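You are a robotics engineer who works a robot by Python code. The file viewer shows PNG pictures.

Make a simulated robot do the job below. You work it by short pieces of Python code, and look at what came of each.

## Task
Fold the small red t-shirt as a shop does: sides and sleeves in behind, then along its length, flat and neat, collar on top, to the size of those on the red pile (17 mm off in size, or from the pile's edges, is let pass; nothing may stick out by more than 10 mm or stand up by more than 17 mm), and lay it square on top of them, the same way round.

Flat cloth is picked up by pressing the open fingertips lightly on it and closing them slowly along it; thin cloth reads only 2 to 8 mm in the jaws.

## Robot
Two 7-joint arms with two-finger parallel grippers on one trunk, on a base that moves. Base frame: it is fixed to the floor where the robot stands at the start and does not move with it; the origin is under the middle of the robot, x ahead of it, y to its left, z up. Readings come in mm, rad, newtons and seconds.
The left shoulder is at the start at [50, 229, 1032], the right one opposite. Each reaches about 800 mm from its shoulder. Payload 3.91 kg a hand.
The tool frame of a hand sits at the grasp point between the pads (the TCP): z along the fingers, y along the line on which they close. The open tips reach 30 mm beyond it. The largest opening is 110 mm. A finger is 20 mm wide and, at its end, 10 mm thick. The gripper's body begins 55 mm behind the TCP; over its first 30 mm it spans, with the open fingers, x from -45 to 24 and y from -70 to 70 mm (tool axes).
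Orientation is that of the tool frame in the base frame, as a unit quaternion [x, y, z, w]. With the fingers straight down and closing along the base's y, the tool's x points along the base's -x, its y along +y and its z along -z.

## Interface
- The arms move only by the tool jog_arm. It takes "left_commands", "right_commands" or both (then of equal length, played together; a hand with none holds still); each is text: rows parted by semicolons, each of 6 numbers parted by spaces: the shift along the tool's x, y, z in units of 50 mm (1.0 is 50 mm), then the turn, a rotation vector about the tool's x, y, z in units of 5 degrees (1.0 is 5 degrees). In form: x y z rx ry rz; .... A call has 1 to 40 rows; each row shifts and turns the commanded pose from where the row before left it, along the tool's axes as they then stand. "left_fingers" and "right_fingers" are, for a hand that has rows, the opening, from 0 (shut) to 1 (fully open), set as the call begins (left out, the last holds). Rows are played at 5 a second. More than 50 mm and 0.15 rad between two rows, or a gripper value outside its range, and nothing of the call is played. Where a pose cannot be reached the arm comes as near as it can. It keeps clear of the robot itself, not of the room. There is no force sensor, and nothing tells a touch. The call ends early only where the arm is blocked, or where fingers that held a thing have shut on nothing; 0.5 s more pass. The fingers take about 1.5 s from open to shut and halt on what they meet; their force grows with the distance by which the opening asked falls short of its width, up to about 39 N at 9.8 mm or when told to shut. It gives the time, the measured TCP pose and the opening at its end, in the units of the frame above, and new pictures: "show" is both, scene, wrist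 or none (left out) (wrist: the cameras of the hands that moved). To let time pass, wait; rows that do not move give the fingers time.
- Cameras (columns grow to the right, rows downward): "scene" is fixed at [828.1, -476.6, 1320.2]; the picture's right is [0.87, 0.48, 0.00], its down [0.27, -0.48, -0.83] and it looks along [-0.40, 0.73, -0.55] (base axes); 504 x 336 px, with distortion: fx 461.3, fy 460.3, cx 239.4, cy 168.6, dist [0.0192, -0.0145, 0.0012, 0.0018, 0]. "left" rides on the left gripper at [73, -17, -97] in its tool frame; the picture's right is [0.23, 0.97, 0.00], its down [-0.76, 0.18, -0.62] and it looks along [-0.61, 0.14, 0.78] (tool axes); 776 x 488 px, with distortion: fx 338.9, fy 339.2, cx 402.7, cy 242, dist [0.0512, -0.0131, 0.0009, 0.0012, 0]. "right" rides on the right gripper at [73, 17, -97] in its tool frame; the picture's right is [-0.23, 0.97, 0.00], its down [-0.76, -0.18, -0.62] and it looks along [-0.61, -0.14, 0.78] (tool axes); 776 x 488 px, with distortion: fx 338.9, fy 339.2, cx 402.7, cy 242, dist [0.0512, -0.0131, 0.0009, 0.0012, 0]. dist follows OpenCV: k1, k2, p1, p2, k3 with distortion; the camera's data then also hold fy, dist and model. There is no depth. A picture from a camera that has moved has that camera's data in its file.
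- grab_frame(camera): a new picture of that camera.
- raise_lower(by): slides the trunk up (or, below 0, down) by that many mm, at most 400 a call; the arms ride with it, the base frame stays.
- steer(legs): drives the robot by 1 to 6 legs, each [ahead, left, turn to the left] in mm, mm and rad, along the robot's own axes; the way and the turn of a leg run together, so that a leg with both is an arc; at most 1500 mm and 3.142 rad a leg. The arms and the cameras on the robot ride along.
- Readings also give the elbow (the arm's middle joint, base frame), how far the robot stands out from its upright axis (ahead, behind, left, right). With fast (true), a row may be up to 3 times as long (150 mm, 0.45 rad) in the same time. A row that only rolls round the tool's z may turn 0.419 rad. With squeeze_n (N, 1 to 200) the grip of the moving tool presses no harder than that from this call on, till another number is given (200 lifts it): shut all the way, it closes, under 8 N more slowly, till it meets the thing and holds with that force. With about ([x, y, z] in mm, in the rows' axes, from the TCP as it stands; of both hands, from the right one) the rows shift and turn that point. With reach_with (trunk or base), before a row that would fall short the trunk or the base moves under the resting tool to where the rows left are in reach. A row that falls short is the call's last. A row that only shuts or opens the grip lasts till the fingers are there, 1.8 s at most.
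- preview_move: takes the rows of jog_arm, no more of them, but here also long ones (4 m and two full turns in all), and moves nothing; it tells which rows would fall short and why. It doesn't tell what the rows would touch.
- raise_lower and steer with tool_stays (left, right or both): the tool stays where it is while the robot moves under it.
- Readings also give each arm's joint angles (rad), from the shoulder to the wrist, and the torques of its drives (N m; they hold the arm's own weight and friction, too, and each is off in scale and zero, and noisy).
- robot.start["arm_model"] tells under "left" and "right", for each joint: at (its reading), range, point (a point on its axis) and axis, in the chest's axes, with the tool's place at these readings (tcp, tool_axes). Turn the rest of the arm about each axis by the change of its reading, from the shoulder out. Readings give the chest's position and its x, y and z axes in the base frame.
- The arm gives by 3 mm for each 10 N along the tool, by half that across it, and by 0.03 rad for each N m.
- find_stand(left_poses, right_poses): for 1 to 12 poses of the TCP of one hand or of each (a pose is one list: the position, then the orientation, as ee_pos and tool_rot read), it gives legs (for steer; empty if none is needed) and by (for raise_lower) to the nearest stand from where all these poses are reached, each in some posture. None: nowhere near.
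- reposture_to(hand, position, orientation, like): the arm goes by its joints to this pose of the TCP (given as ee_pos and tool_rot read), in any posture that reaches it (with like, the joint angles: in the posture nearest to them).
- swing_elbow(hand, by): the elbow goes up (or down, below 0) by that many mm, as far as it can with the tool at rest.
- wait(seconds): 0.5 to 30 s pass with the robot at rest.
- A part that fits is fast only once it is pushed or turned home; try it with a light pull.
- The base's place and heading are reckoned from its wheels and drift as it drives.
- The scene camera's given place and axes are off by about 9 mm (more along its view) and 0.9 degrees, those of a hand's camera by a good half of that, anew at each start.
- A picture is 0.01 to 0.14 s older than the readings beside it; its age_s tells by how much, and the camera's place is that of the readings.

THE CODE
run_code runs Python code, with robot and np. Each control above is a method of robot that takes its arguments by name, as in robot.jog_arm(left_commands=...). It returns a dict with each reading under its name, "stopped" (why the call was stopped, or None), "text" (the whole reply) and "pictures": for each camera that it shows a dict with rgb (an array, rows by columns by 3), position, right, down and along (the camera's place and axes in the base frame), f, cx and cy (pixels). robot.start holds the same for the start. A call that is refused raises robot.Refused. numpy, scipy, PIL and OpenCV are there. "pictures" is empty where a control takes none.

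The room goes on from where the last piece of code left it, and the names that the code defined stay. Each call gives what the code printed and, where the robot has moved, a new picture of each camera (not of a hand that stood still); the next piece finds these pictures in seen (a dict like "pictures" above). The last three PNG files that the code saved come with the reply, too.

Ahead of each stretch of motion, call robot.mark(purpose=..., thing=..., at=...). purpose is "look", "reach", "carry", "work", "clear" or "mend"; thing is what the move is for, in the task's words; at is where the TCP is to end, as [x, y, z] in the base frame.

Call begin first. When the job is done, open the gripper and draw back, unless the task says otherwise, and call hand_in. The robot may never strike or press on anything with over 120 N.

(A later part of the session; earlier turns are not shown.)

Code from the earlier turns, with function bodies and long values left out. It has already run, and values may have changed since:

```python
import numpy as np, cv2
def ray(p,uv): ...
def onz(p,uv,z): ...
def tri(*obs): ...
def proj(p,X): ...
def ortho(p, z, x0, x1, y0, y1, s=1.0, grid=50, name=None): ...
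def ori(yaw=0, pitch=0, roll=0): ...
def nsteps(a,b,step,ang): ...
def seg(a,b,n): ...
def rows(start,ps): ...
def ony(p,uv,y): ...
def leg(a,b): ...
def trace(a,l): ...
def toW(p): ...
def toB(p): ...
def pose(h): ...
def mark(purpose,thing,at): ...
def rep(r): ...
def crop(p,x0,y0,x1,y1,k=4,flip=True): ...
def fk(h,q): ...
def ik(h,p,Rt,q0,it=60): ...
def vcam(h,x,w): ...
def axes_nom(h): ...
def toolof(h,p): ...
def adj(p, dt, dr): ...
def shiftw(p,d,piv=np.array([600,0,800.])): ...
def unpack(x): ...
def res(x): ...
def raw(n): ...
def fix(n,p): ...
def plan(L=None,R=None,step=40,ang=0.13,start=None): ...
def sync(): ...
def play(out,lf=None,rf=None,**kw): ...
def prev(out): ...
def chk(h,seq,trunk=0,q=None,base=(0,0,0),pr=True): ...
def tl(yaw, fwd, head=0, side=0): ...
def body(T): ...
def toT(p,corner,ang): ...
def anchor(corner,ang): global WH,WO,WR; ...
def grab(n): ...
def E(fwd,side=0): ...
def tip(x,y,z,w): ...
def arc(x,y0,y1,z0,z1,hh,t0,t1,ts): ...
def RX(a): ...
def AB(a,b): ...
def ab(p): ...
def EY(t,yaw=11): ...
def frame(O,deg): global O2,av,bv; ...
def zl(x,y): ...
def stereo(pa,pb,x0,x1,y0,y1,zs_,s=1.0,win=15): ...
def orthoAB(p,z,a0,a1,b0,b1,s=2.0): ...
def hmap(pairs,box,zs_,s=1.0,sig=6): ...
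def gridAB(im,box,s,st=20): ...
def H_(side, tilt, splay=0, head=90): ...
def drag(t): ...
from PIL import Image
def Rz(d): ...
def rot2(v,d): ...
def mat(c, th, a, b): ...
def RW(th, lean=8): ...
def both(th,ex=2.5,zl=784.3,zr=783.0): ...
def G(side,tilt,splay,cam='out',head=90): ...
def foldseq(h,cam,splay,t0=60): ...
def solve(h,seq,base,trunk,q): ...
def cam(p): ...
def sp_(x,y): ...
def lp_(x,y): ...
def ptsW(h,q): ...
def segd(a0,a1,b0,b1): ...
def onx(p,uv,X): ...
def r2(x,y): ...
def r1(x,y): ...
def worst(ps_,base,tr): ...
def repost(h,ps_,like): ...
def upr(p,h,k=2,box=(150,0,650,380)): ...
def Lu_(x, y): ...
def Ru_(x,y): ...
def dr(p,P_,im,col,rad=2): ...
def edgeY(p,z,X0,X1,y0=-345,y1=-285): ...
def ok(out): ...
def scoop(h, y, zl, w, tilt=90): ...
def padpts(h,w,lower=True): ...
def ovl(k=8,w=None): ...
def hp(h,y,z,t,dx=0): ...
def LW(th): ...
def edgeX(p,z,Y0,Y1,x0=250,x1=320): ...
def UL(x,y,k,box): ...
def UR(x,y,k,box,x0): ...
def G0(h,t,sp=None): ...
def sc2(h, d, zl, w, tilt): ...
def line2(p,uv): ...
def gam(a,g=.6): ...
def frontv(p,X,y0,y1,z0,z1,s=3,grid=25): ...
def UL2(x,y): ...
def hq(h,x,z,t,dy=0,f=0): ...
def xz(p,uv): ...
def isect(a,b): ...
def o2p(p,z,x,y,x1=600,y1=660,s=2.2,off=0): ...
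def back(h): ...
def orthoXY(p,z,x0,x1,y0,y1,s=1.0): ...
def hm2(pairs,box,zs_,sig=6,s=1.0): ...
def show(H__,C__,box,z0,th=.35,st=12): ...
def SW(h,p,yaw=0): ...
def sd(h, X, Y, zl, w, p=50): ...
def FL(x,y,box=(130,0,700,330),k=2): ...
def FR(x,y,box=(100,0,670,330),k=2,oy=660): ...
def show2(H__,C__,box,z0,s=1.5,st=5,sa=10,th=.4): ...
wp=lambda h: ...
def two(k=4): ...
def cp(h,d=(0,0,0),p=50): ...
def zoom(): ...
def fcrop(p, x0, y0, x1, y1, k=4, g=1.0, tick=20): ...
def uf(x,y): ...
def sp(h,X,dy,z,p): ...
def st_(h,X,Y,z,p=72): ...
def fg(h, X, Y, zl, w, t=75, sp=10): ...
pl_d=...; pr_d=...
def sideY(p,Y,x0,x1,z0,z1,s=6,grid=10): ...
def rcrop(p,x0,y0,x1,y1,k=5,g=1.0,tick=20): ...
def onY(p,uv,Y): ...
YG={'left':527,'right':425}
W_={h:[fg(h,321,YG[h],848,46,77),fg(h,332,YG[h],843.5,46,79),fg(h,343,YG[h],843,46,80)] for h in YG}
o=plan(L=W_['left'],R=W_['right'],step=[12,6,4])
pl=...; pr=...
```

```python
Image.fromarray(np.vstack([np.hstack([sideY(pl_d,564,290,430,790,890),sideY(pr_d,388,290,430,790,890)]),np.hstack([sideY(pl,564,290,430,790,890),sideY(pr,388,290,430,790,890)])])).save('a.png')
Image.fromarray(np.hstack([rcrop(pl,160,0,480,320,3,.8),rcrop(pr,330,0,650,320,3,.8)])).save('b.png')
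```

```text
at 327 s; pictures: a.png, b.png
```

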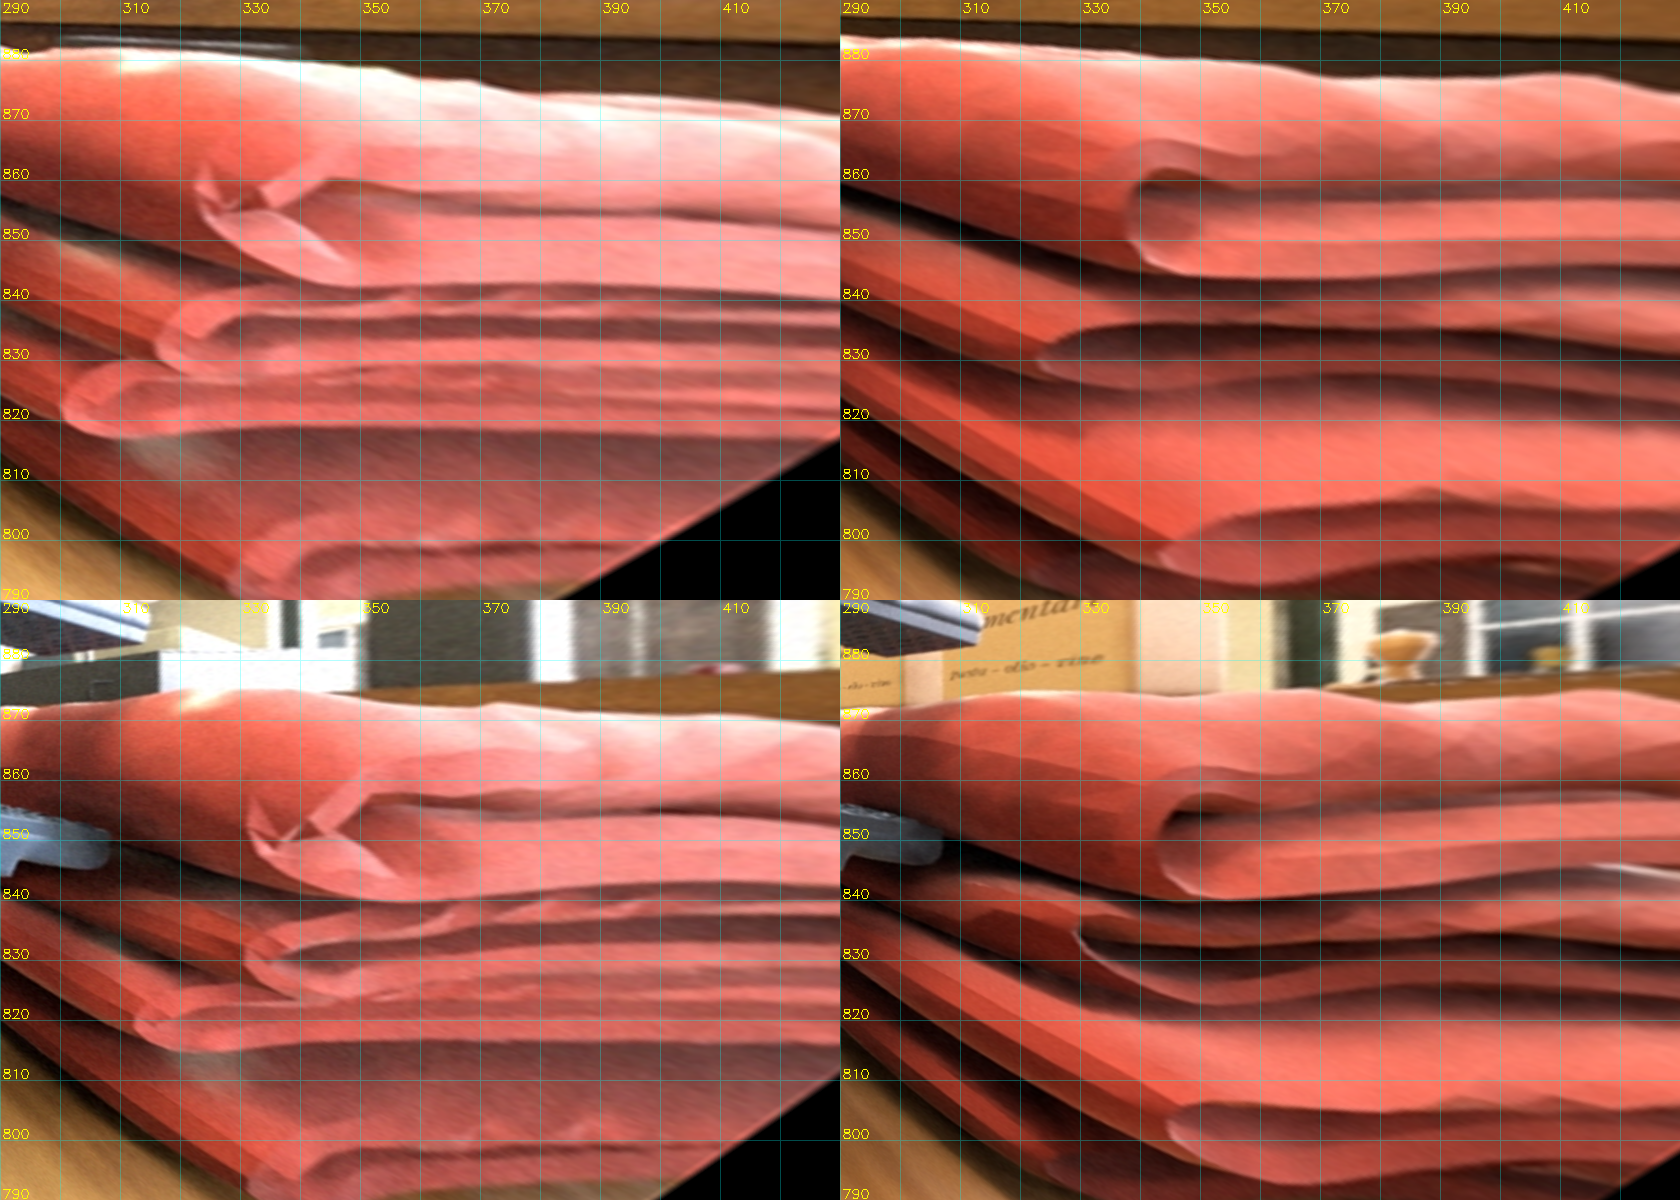

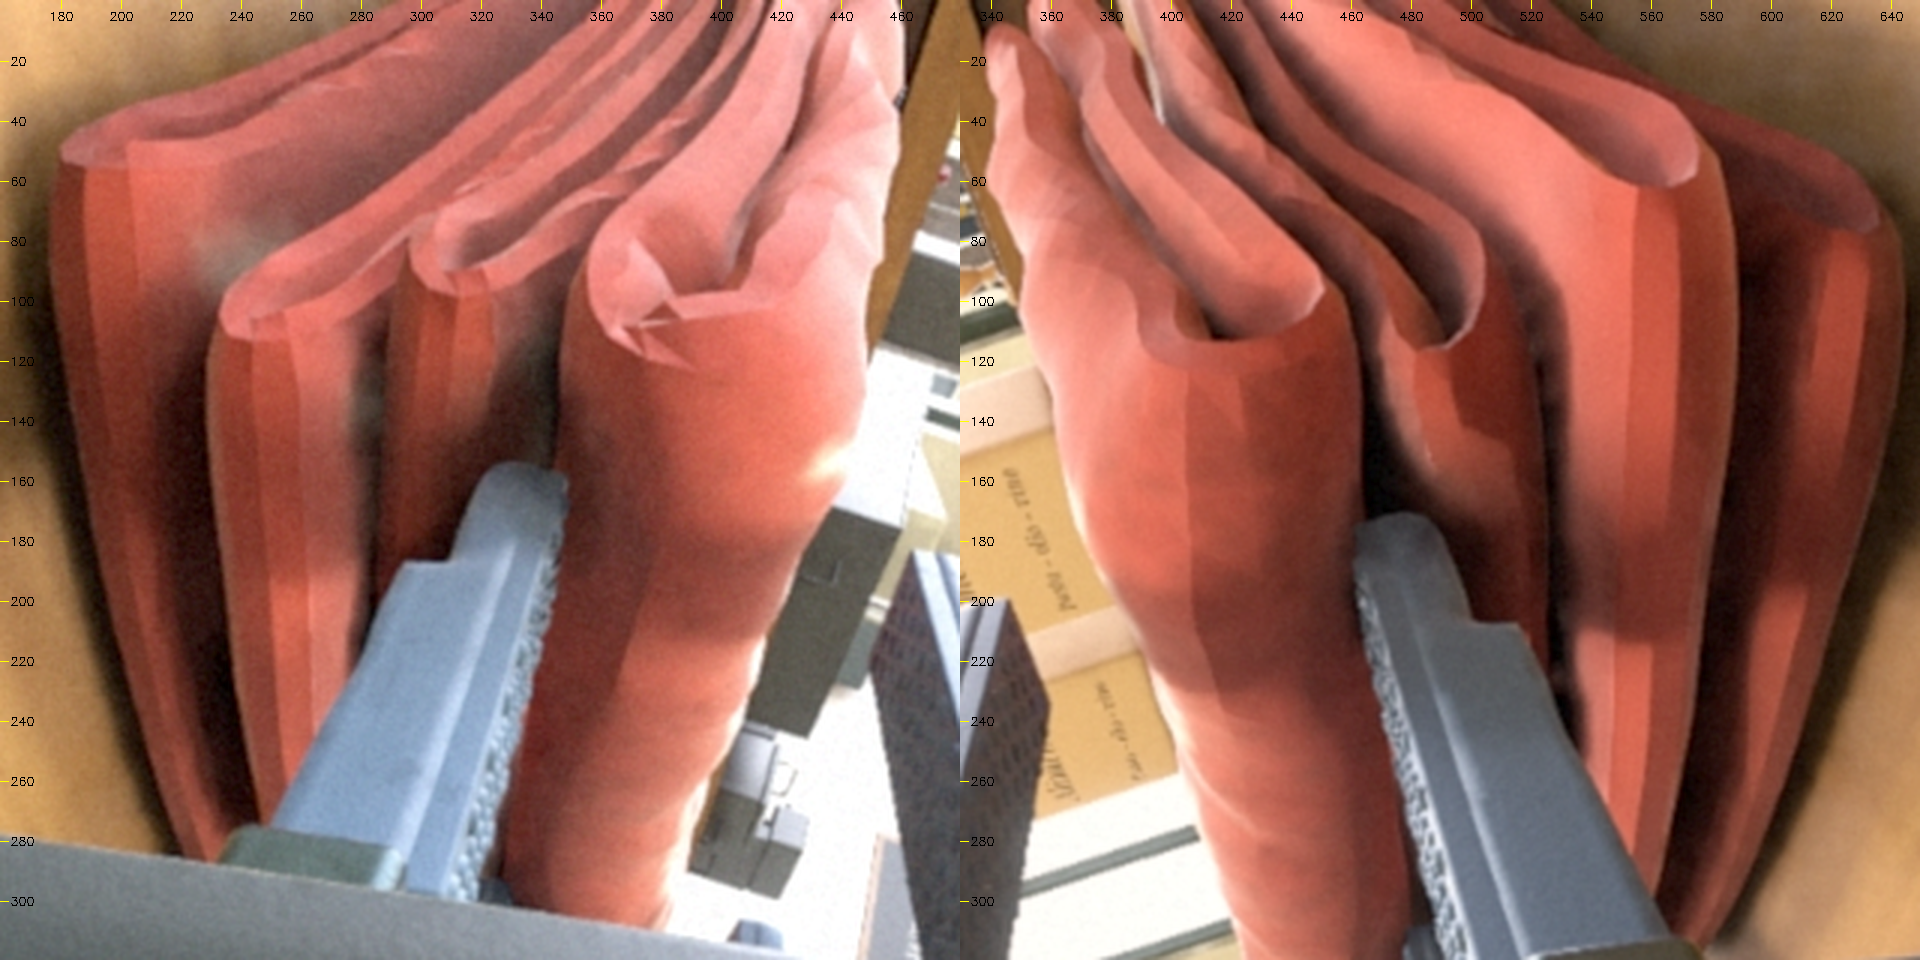

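```python
mark('work','small red t-shirt',fg('left',343,YG['left'],845,9,87)[0])
W_={h:[fg(h,343,YG[h],843.5,27,80),fg(h,343,YG[h],843.5,27,80)] for h in YG}
o=plan(L=W_['left'],R=W_['right'],step=10)
if ok(o):
    r=play(o,lf=27/110,rf=27/110,squeeze_n=7)
    pl=grab('left');pr=grab('right')
    Image.fromarray(np.hstack([gam(upr(pl,'left',3,(200,0,560,300)),1.0),upr(pr,'right',3,(260,0,620,300))])).save('a.png')
```

```text
every row is in reach
t 327.9 stopped: None
  left [316.4 532.2 862.1] z [ 0.97 -0.17 -0.17] y [ 0.18 -0.    0.98] w 34.8 q [-0.047, 0.197, -0.679, 1.585, -1.347, -0.51, 0.016] elb [-95. 751. 959.]
  right [315.5 419.4 861.7] z [ 0.97  0.17 -0.17] y [-0.17  0.01 -0.98] w 37.1 q [-0.017, 0.183, -0.721, 1.553, -1.367, -0.513, 0.044] elb [-96. 201. 958.]
  base [-151.   477.1    0. ] -0.73 chest [-151.   474.2 1265.7]
   left off aim [ 0.2 -0.1  0.2] 0.3 tq [3.76, -1.61, 1.08, 2.67]
   right off aim [-0.7 -0.4 -0.2] 0.4 tq [4.65, -1.97, 1.67, 6.09]
at 328 s; pictures: scene, right, left, a.png
```

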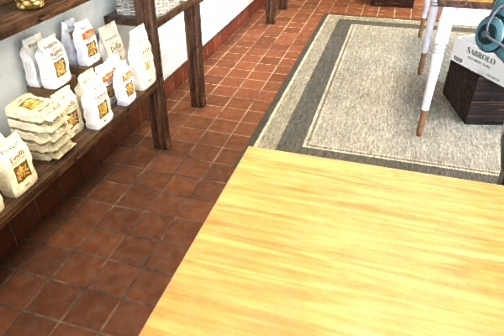

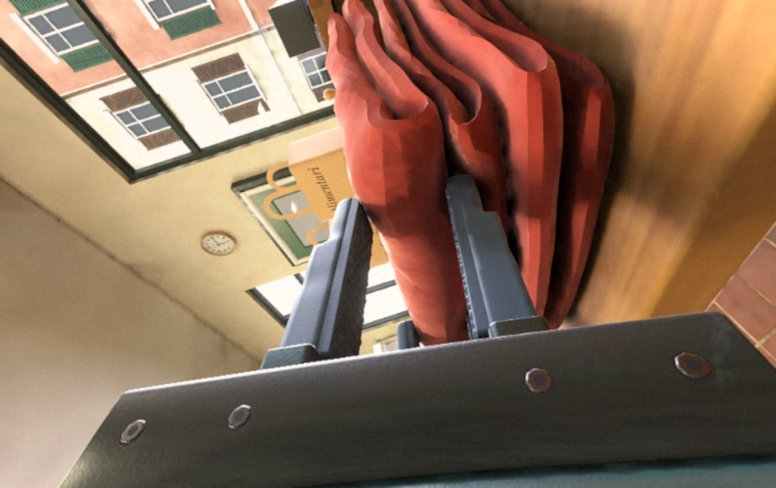

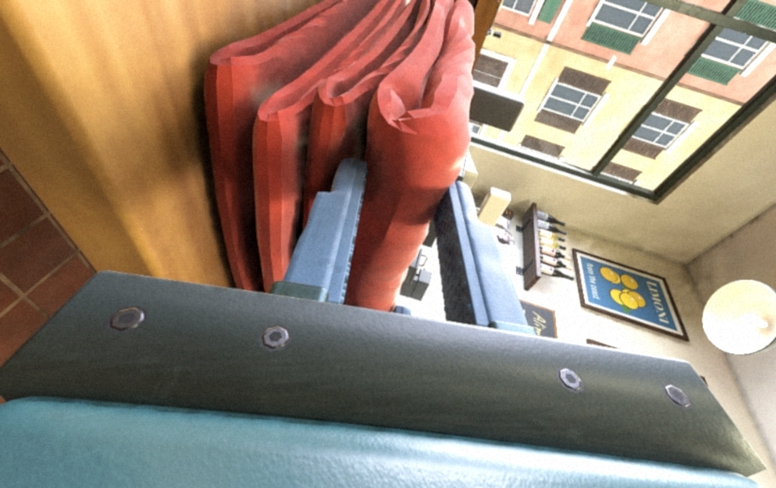

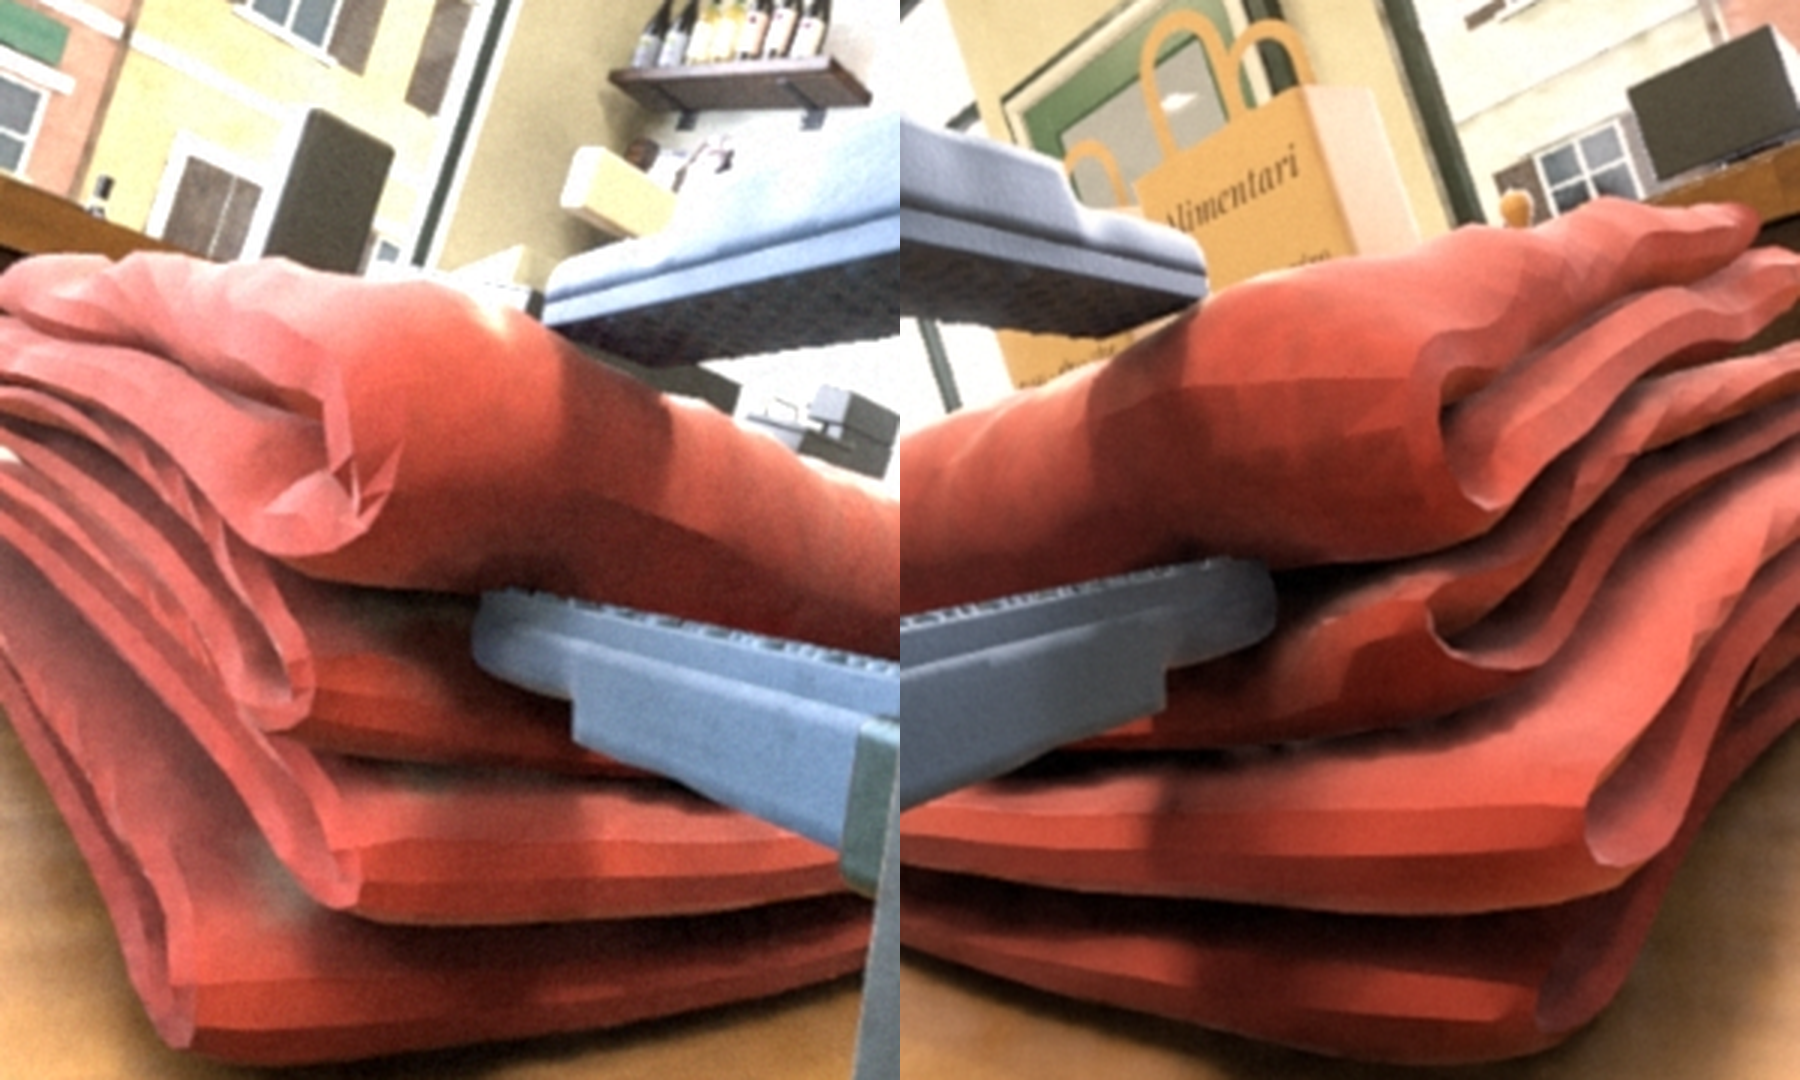

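```python
r_=robot.grab_frame(camera='left');print({k:r_[k] for k in r_ if 'width' in k or k=='time'})
pl=grab('left');pr=grab('right')
Image.fromarray(np.hstack([gam(upr(pl,'left',3,(200,0,560,300)),.8),gam(upr(pr,'right',3,(260,0,620,300)),.8)])).save('a.png')
```

```text
{}
at 329 s; pictures: a.png
```

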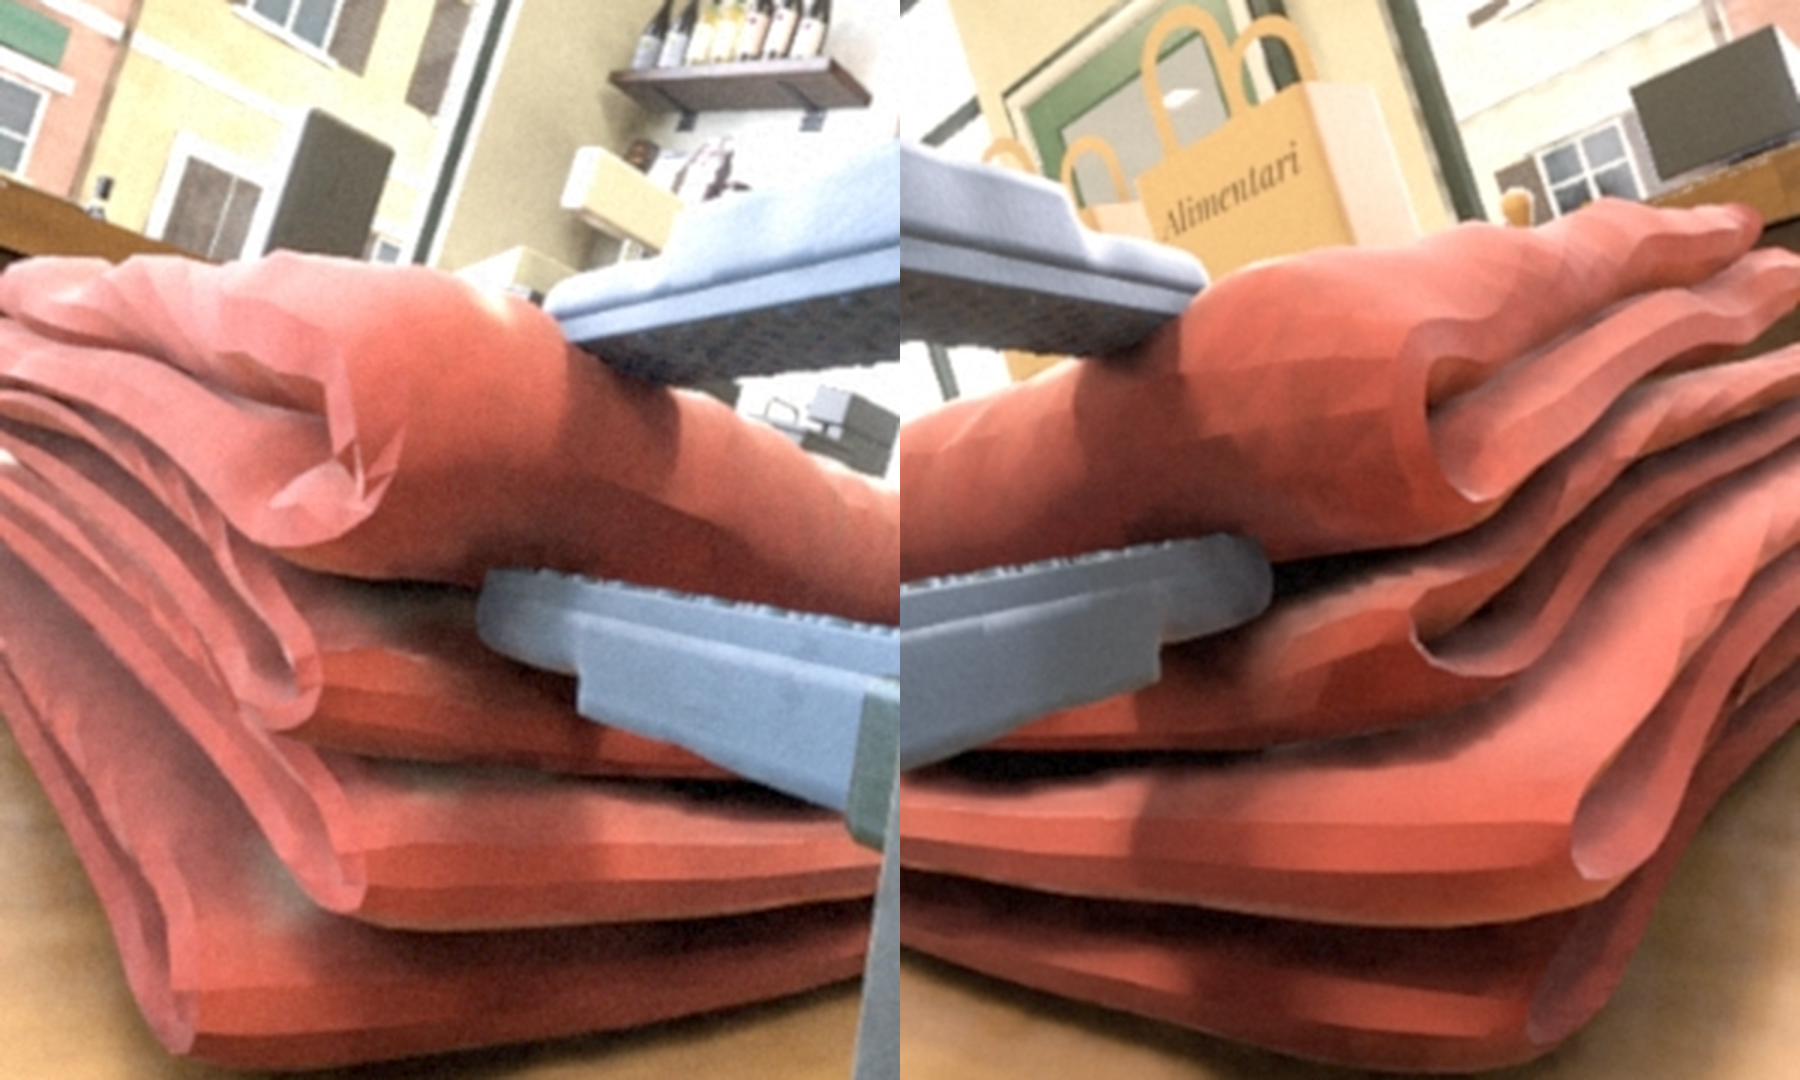

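```python
W_={h:[fg(h,344,YG[h],845,7,86)] for h in YG}
o=plan(L=W_['left'],R=W_['right'],step=1.3)
o={h:o[h]+[o[h][-1]]*2 for h in o};print(len(o['left']))
if ok(o):
    r=play(o,lf=0,rf=0,squeeze_n=7)
    pl=grab('left');pr=grab('right')
    Image.fromarray(np.hstack([gam(upr(pl,'left',3,(200,0,560,300)),.9),gam(upr(pr,'right',3,(260,0,620,300)),.9)])).save('a.png')
```

```text
11
every row is in reach
t 330.8 stopped: None
  left [315.2 532.5 851.4] z [ 0.98 -0.17 -0.07] y [0.07 0.   1.  ] w 8.2 q [-0.002, 0.223, -0.761, 1.464, -1.676, -0.595, 0.377] elb [-82. 758. 961.]
  right [314.6 420.2 850.8] z [ 0.98  0.17 -0.07] y [-0.07 -0.   -1.  ] w 8.6 q [0.037, 0.209, -0.817, 1.435, -1.655, -0.607, 0.368] elb [-81. 193. 961.]
  base [-151.   477.1    0. ] -0.73 chest [-151.   474.2 1266. ]
   left off aim [0.4 0.3 0.8] 0.1 tq [3.88, -1.23, 1.73, 2.51]
   right off aim [-0.2  0.4  0.2] 0.2 tq [5.32, -2.13, 1.75, 5.81]
at 331 s; pictures: scene, right, left, a.png
```

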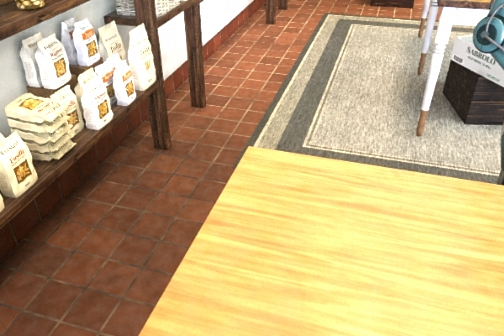

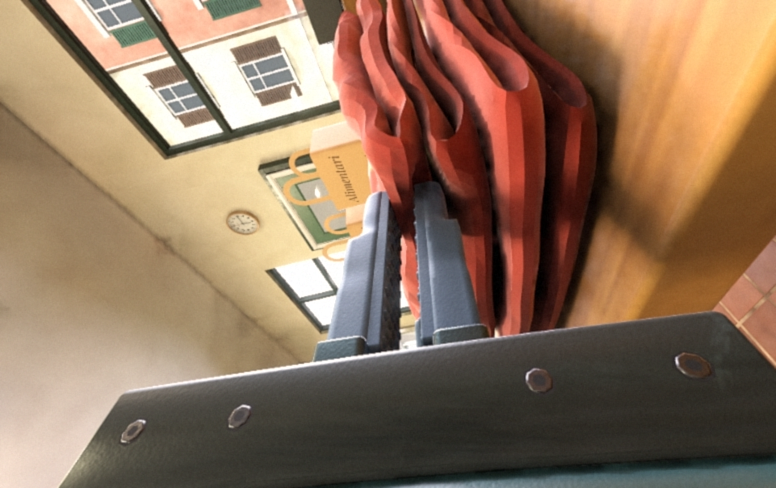

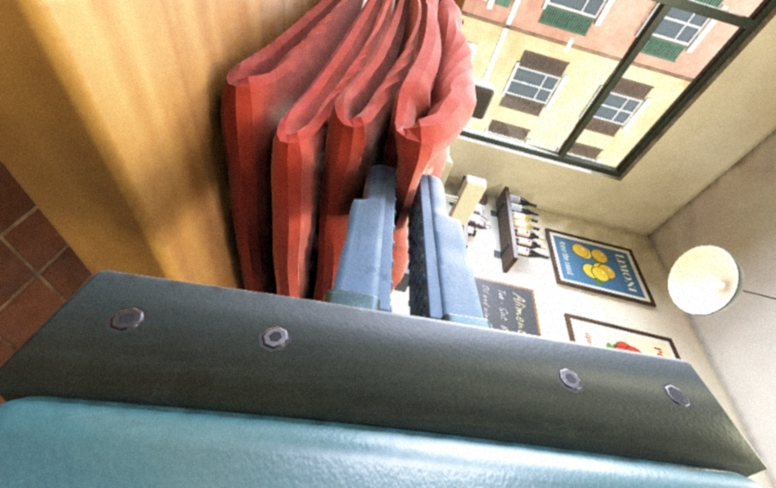

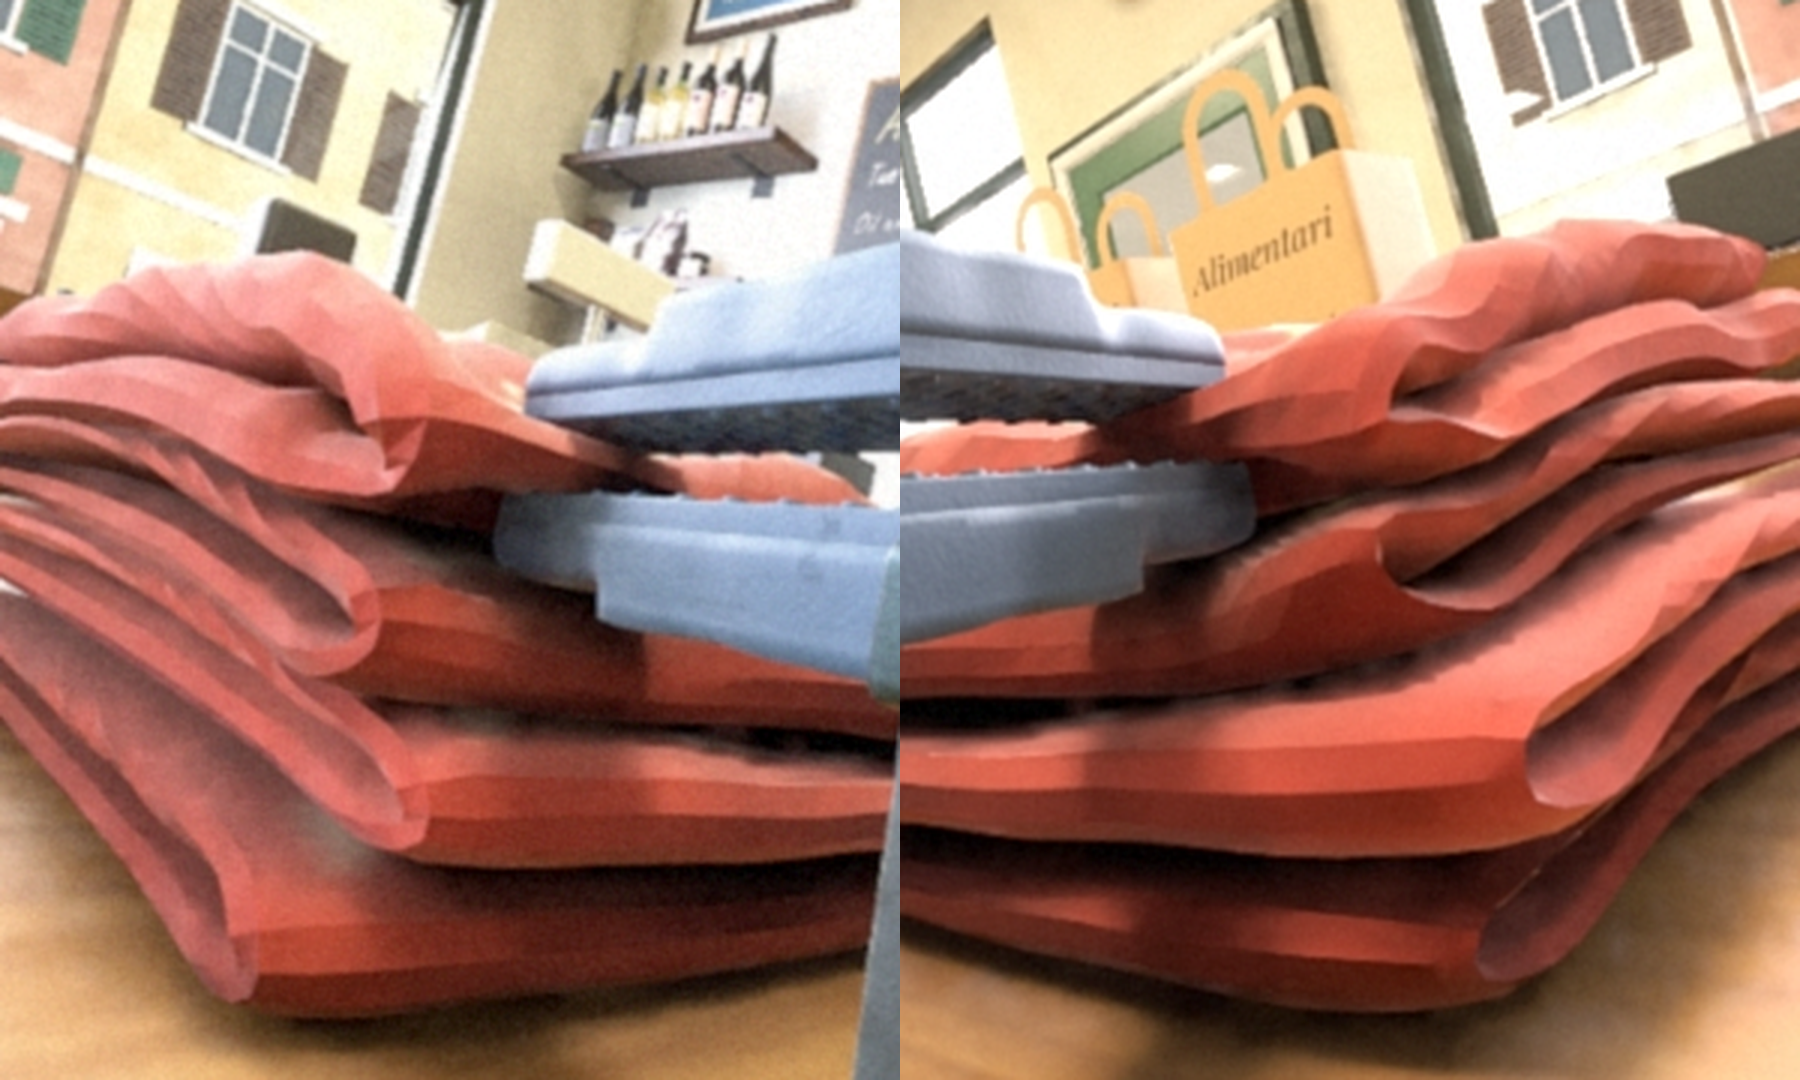

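```python
pl_f,pr_f=pl,pr
mark('carry','small red t-shirt',fg('left',327,YG['left']-1,849,7,86)[0])
W_={h:[fg(h,344,YG[h],845,7,86),fg(h,338,YG[h]-.5,846,7,86),fg(h,332,YG[h]-1,849,7,86),fg(h,327,YG[h]-1.5,849,7,86)] for h in YG}
o=plan(L=W_['left'],R=W_['right'],step=3.5);print(len(o['left']))
if ok(o):
    r=play(o)
    pl=grab('left');pr=grab('right')
    Image.fromarray(np.hstack([gam(upr(pl,'left',3,(200,0,560,300)),.9),gam(upr(pr,'right',3,(260,0,620,300)),.9)])).save('a.png')
    Image.fromarray(np.vstack([np.hstack([sideY(pl_f,562,290,570,790,890,3,20),sideY(pr_f,389,290,570,790,890,3,20)]),np.hstack([sideY(pl,562,290,570,790,890,3,20),sideY(pr,389,290,570,790,890,3,20)])])).save('b.png')
```

```text
7
every row is in reach
t 333.2 stopped: None
  left [298.5 530.8 855. ] z [ 0.98 -0.17 -0.07] y [0.07 0.   1.  ] w 8.2 q [-0.047, 0.232, -0.764, 1.517, -1.672, -0.609, 0.347] elb [-96. 761. 961.]
  right [296.9 418.1 854.2] z [ 0.98  0.17 -0.07] y [-0.07 -0.   -1.  ] w 8.5 q [-0.012, 0.232, -0.817, 1.497, -1.649, -0.618, 0.34] elb [-96. 187. 961.]
  base [-151.   477.1    0. ] -0.73 chest [-150.8  474.2 1266. ]
   left off aim [0.7 0.1 0.4] 0.1 tq [3.56, -1.07, 1.34, 2.44]
   right off aim [-0.9 -0.2 -0.4] 0.2 tq [4.94, -2.46, 1.02, 5.55]
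at 333 s; pictures: scene, right, left, a.png, b.png
```

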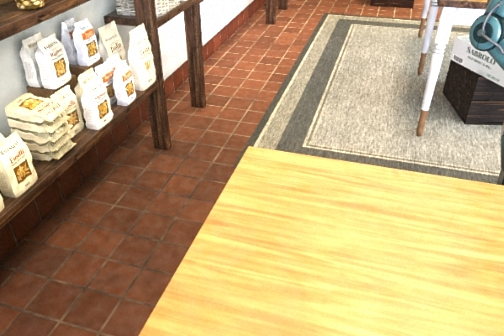

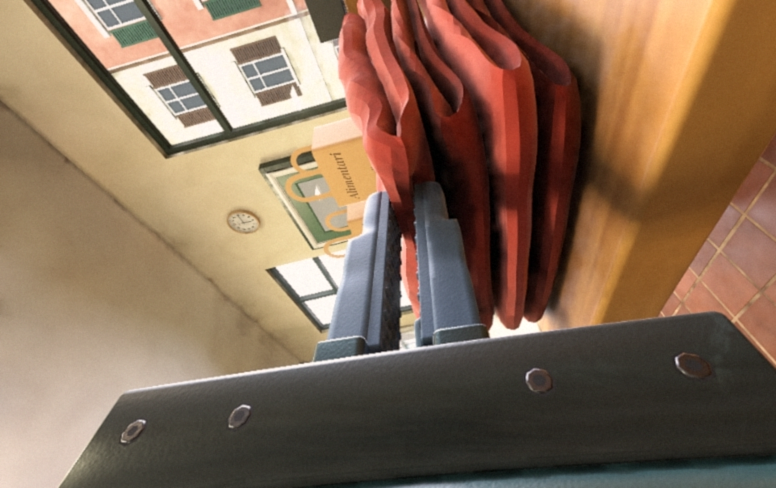

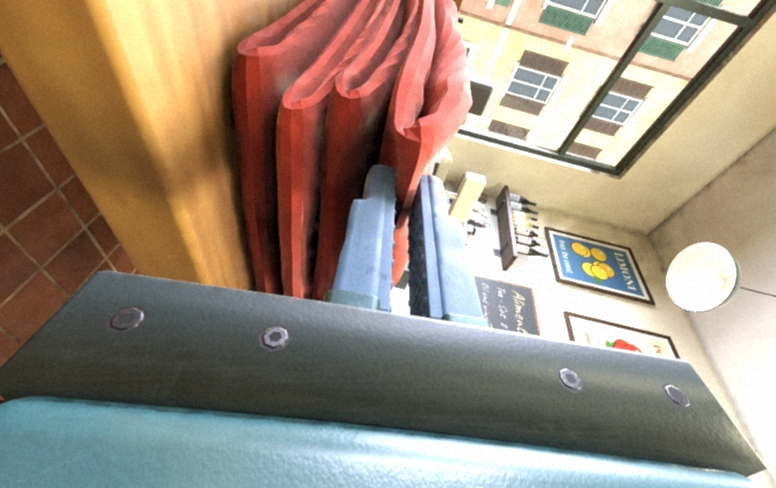

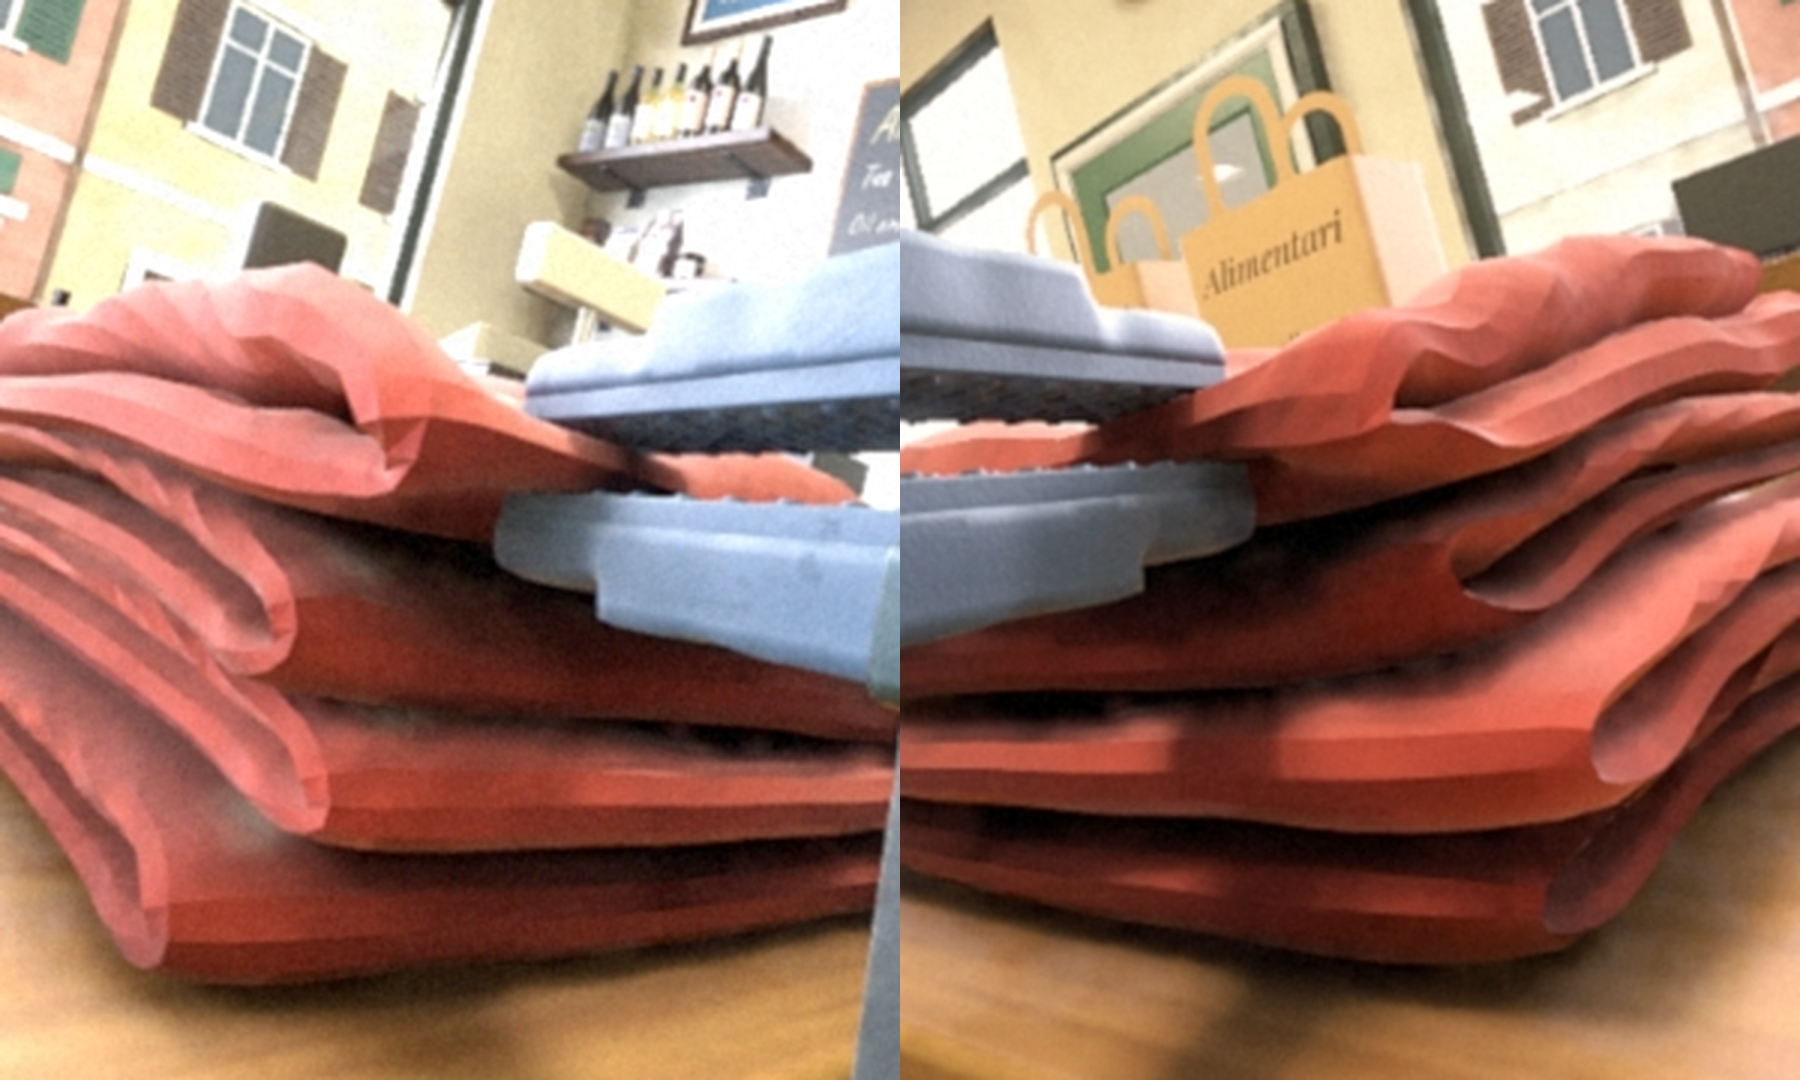

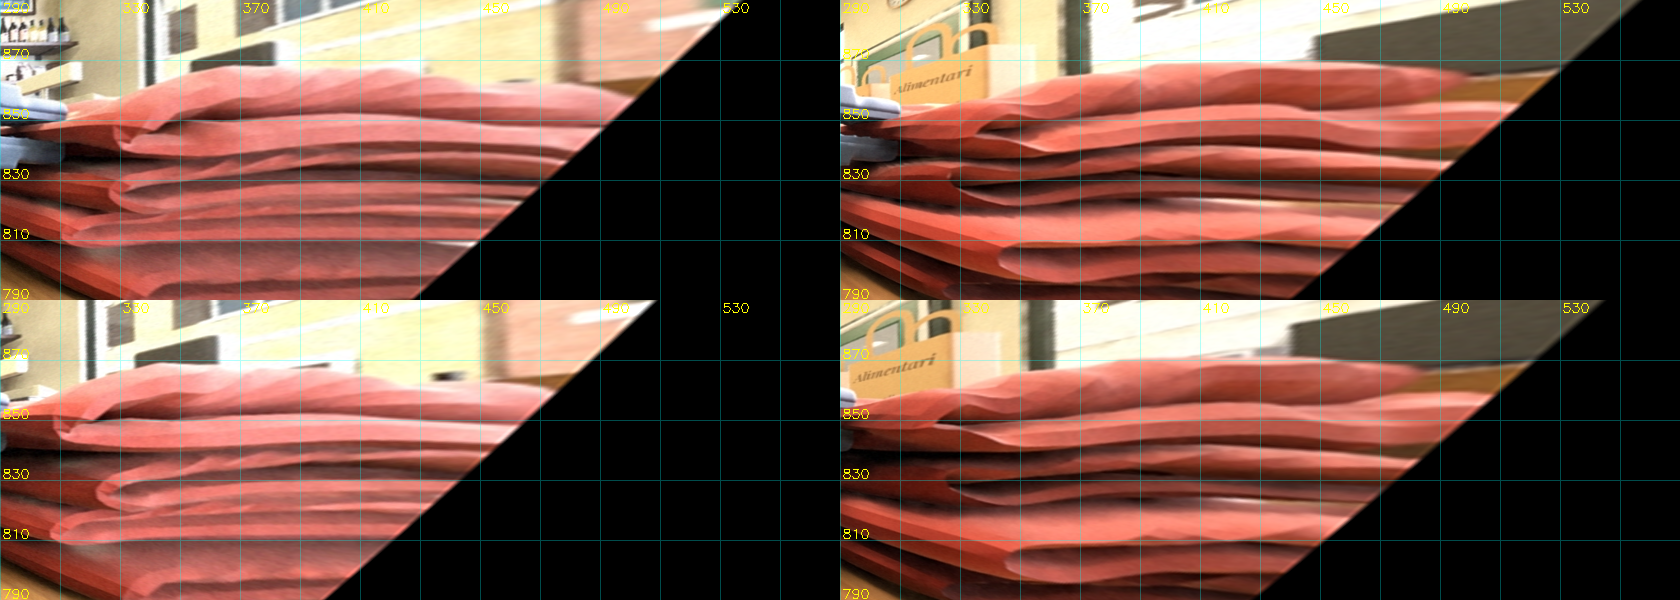

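```python
mark('clear','small red t-shirt',fg('left',288,YG['left'],846,42,80)[0])
W_={h:[fg(h,328,YG[h]-1.5,843,42,85),fg(h,328,YG[h]-1.5,843,42,84),fg(h,316,YG[h]-1,841,42,82),fg(h,303,YG[h],841,42,80),fg(h,286,YG[h],850,42,76)] for h in YG}
o=plan(L=W_['left'],R=W_['right'],step=[14,14,5,7,12]);print(len(o['left']))
if ok(o):
    r=play(o,lf=42/110,rf=42/110,squeeze_n=200)
    pl=grab('left');pr=grab('right');pl_g,pr_g=pl,pr
    Image.fromarray(np.hstack([gam(upr(pl,'left',3,(200,0,560,330)),.9),gam(upr(pr,'right',3,(260,0,620,330)),.9)])).save('a.png')
    Image.fromarray(np.vstack([np.hstack([sideY(pl_d,562,290,430,790,890),sideY(pr_d,389,290,430,790,890)]),np.hstack([sideY(pl,562,290,430,790,890),sideY(pr,389,290,430,790,890)])])).save('b.png')
```

```text
9
every row is in reach
t 335.7 stopped: None
  left [262.9 531.7 877.7] z [ 0.96 -0.17 -0.24] y [ 0.24 -0.    0.97] w 42.2 q [-0.169, 0.269, -0.731, 1.799, -1.18, -0.611, -0.169] elb [-132.  772.  966.]
  right [262.4 419.5 877.5] z [ 0.95  0.17 -0.24] y [-0.24  0.   -0.97] w 41.5 q [-0.122, 0.272, -0.789, 1.778, -1.157, -0.632, -0.168] elb [-129.  176.  965.]
  base [-151.   477.1    0. ] -0.73 chest [-150.9  474.2 1266.5]
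   left off aim [ 0.5 -0.5  0.2] 0.2 tq [2.38, -1.48, 1.38, 2.59]
   right off aim [-0.1 -0.3 -0. ] 0.2 tq [3.7, -1.42, 0.95, 6.04]
at 336 s; pictures: scene, right, left, a.png, b.png
```

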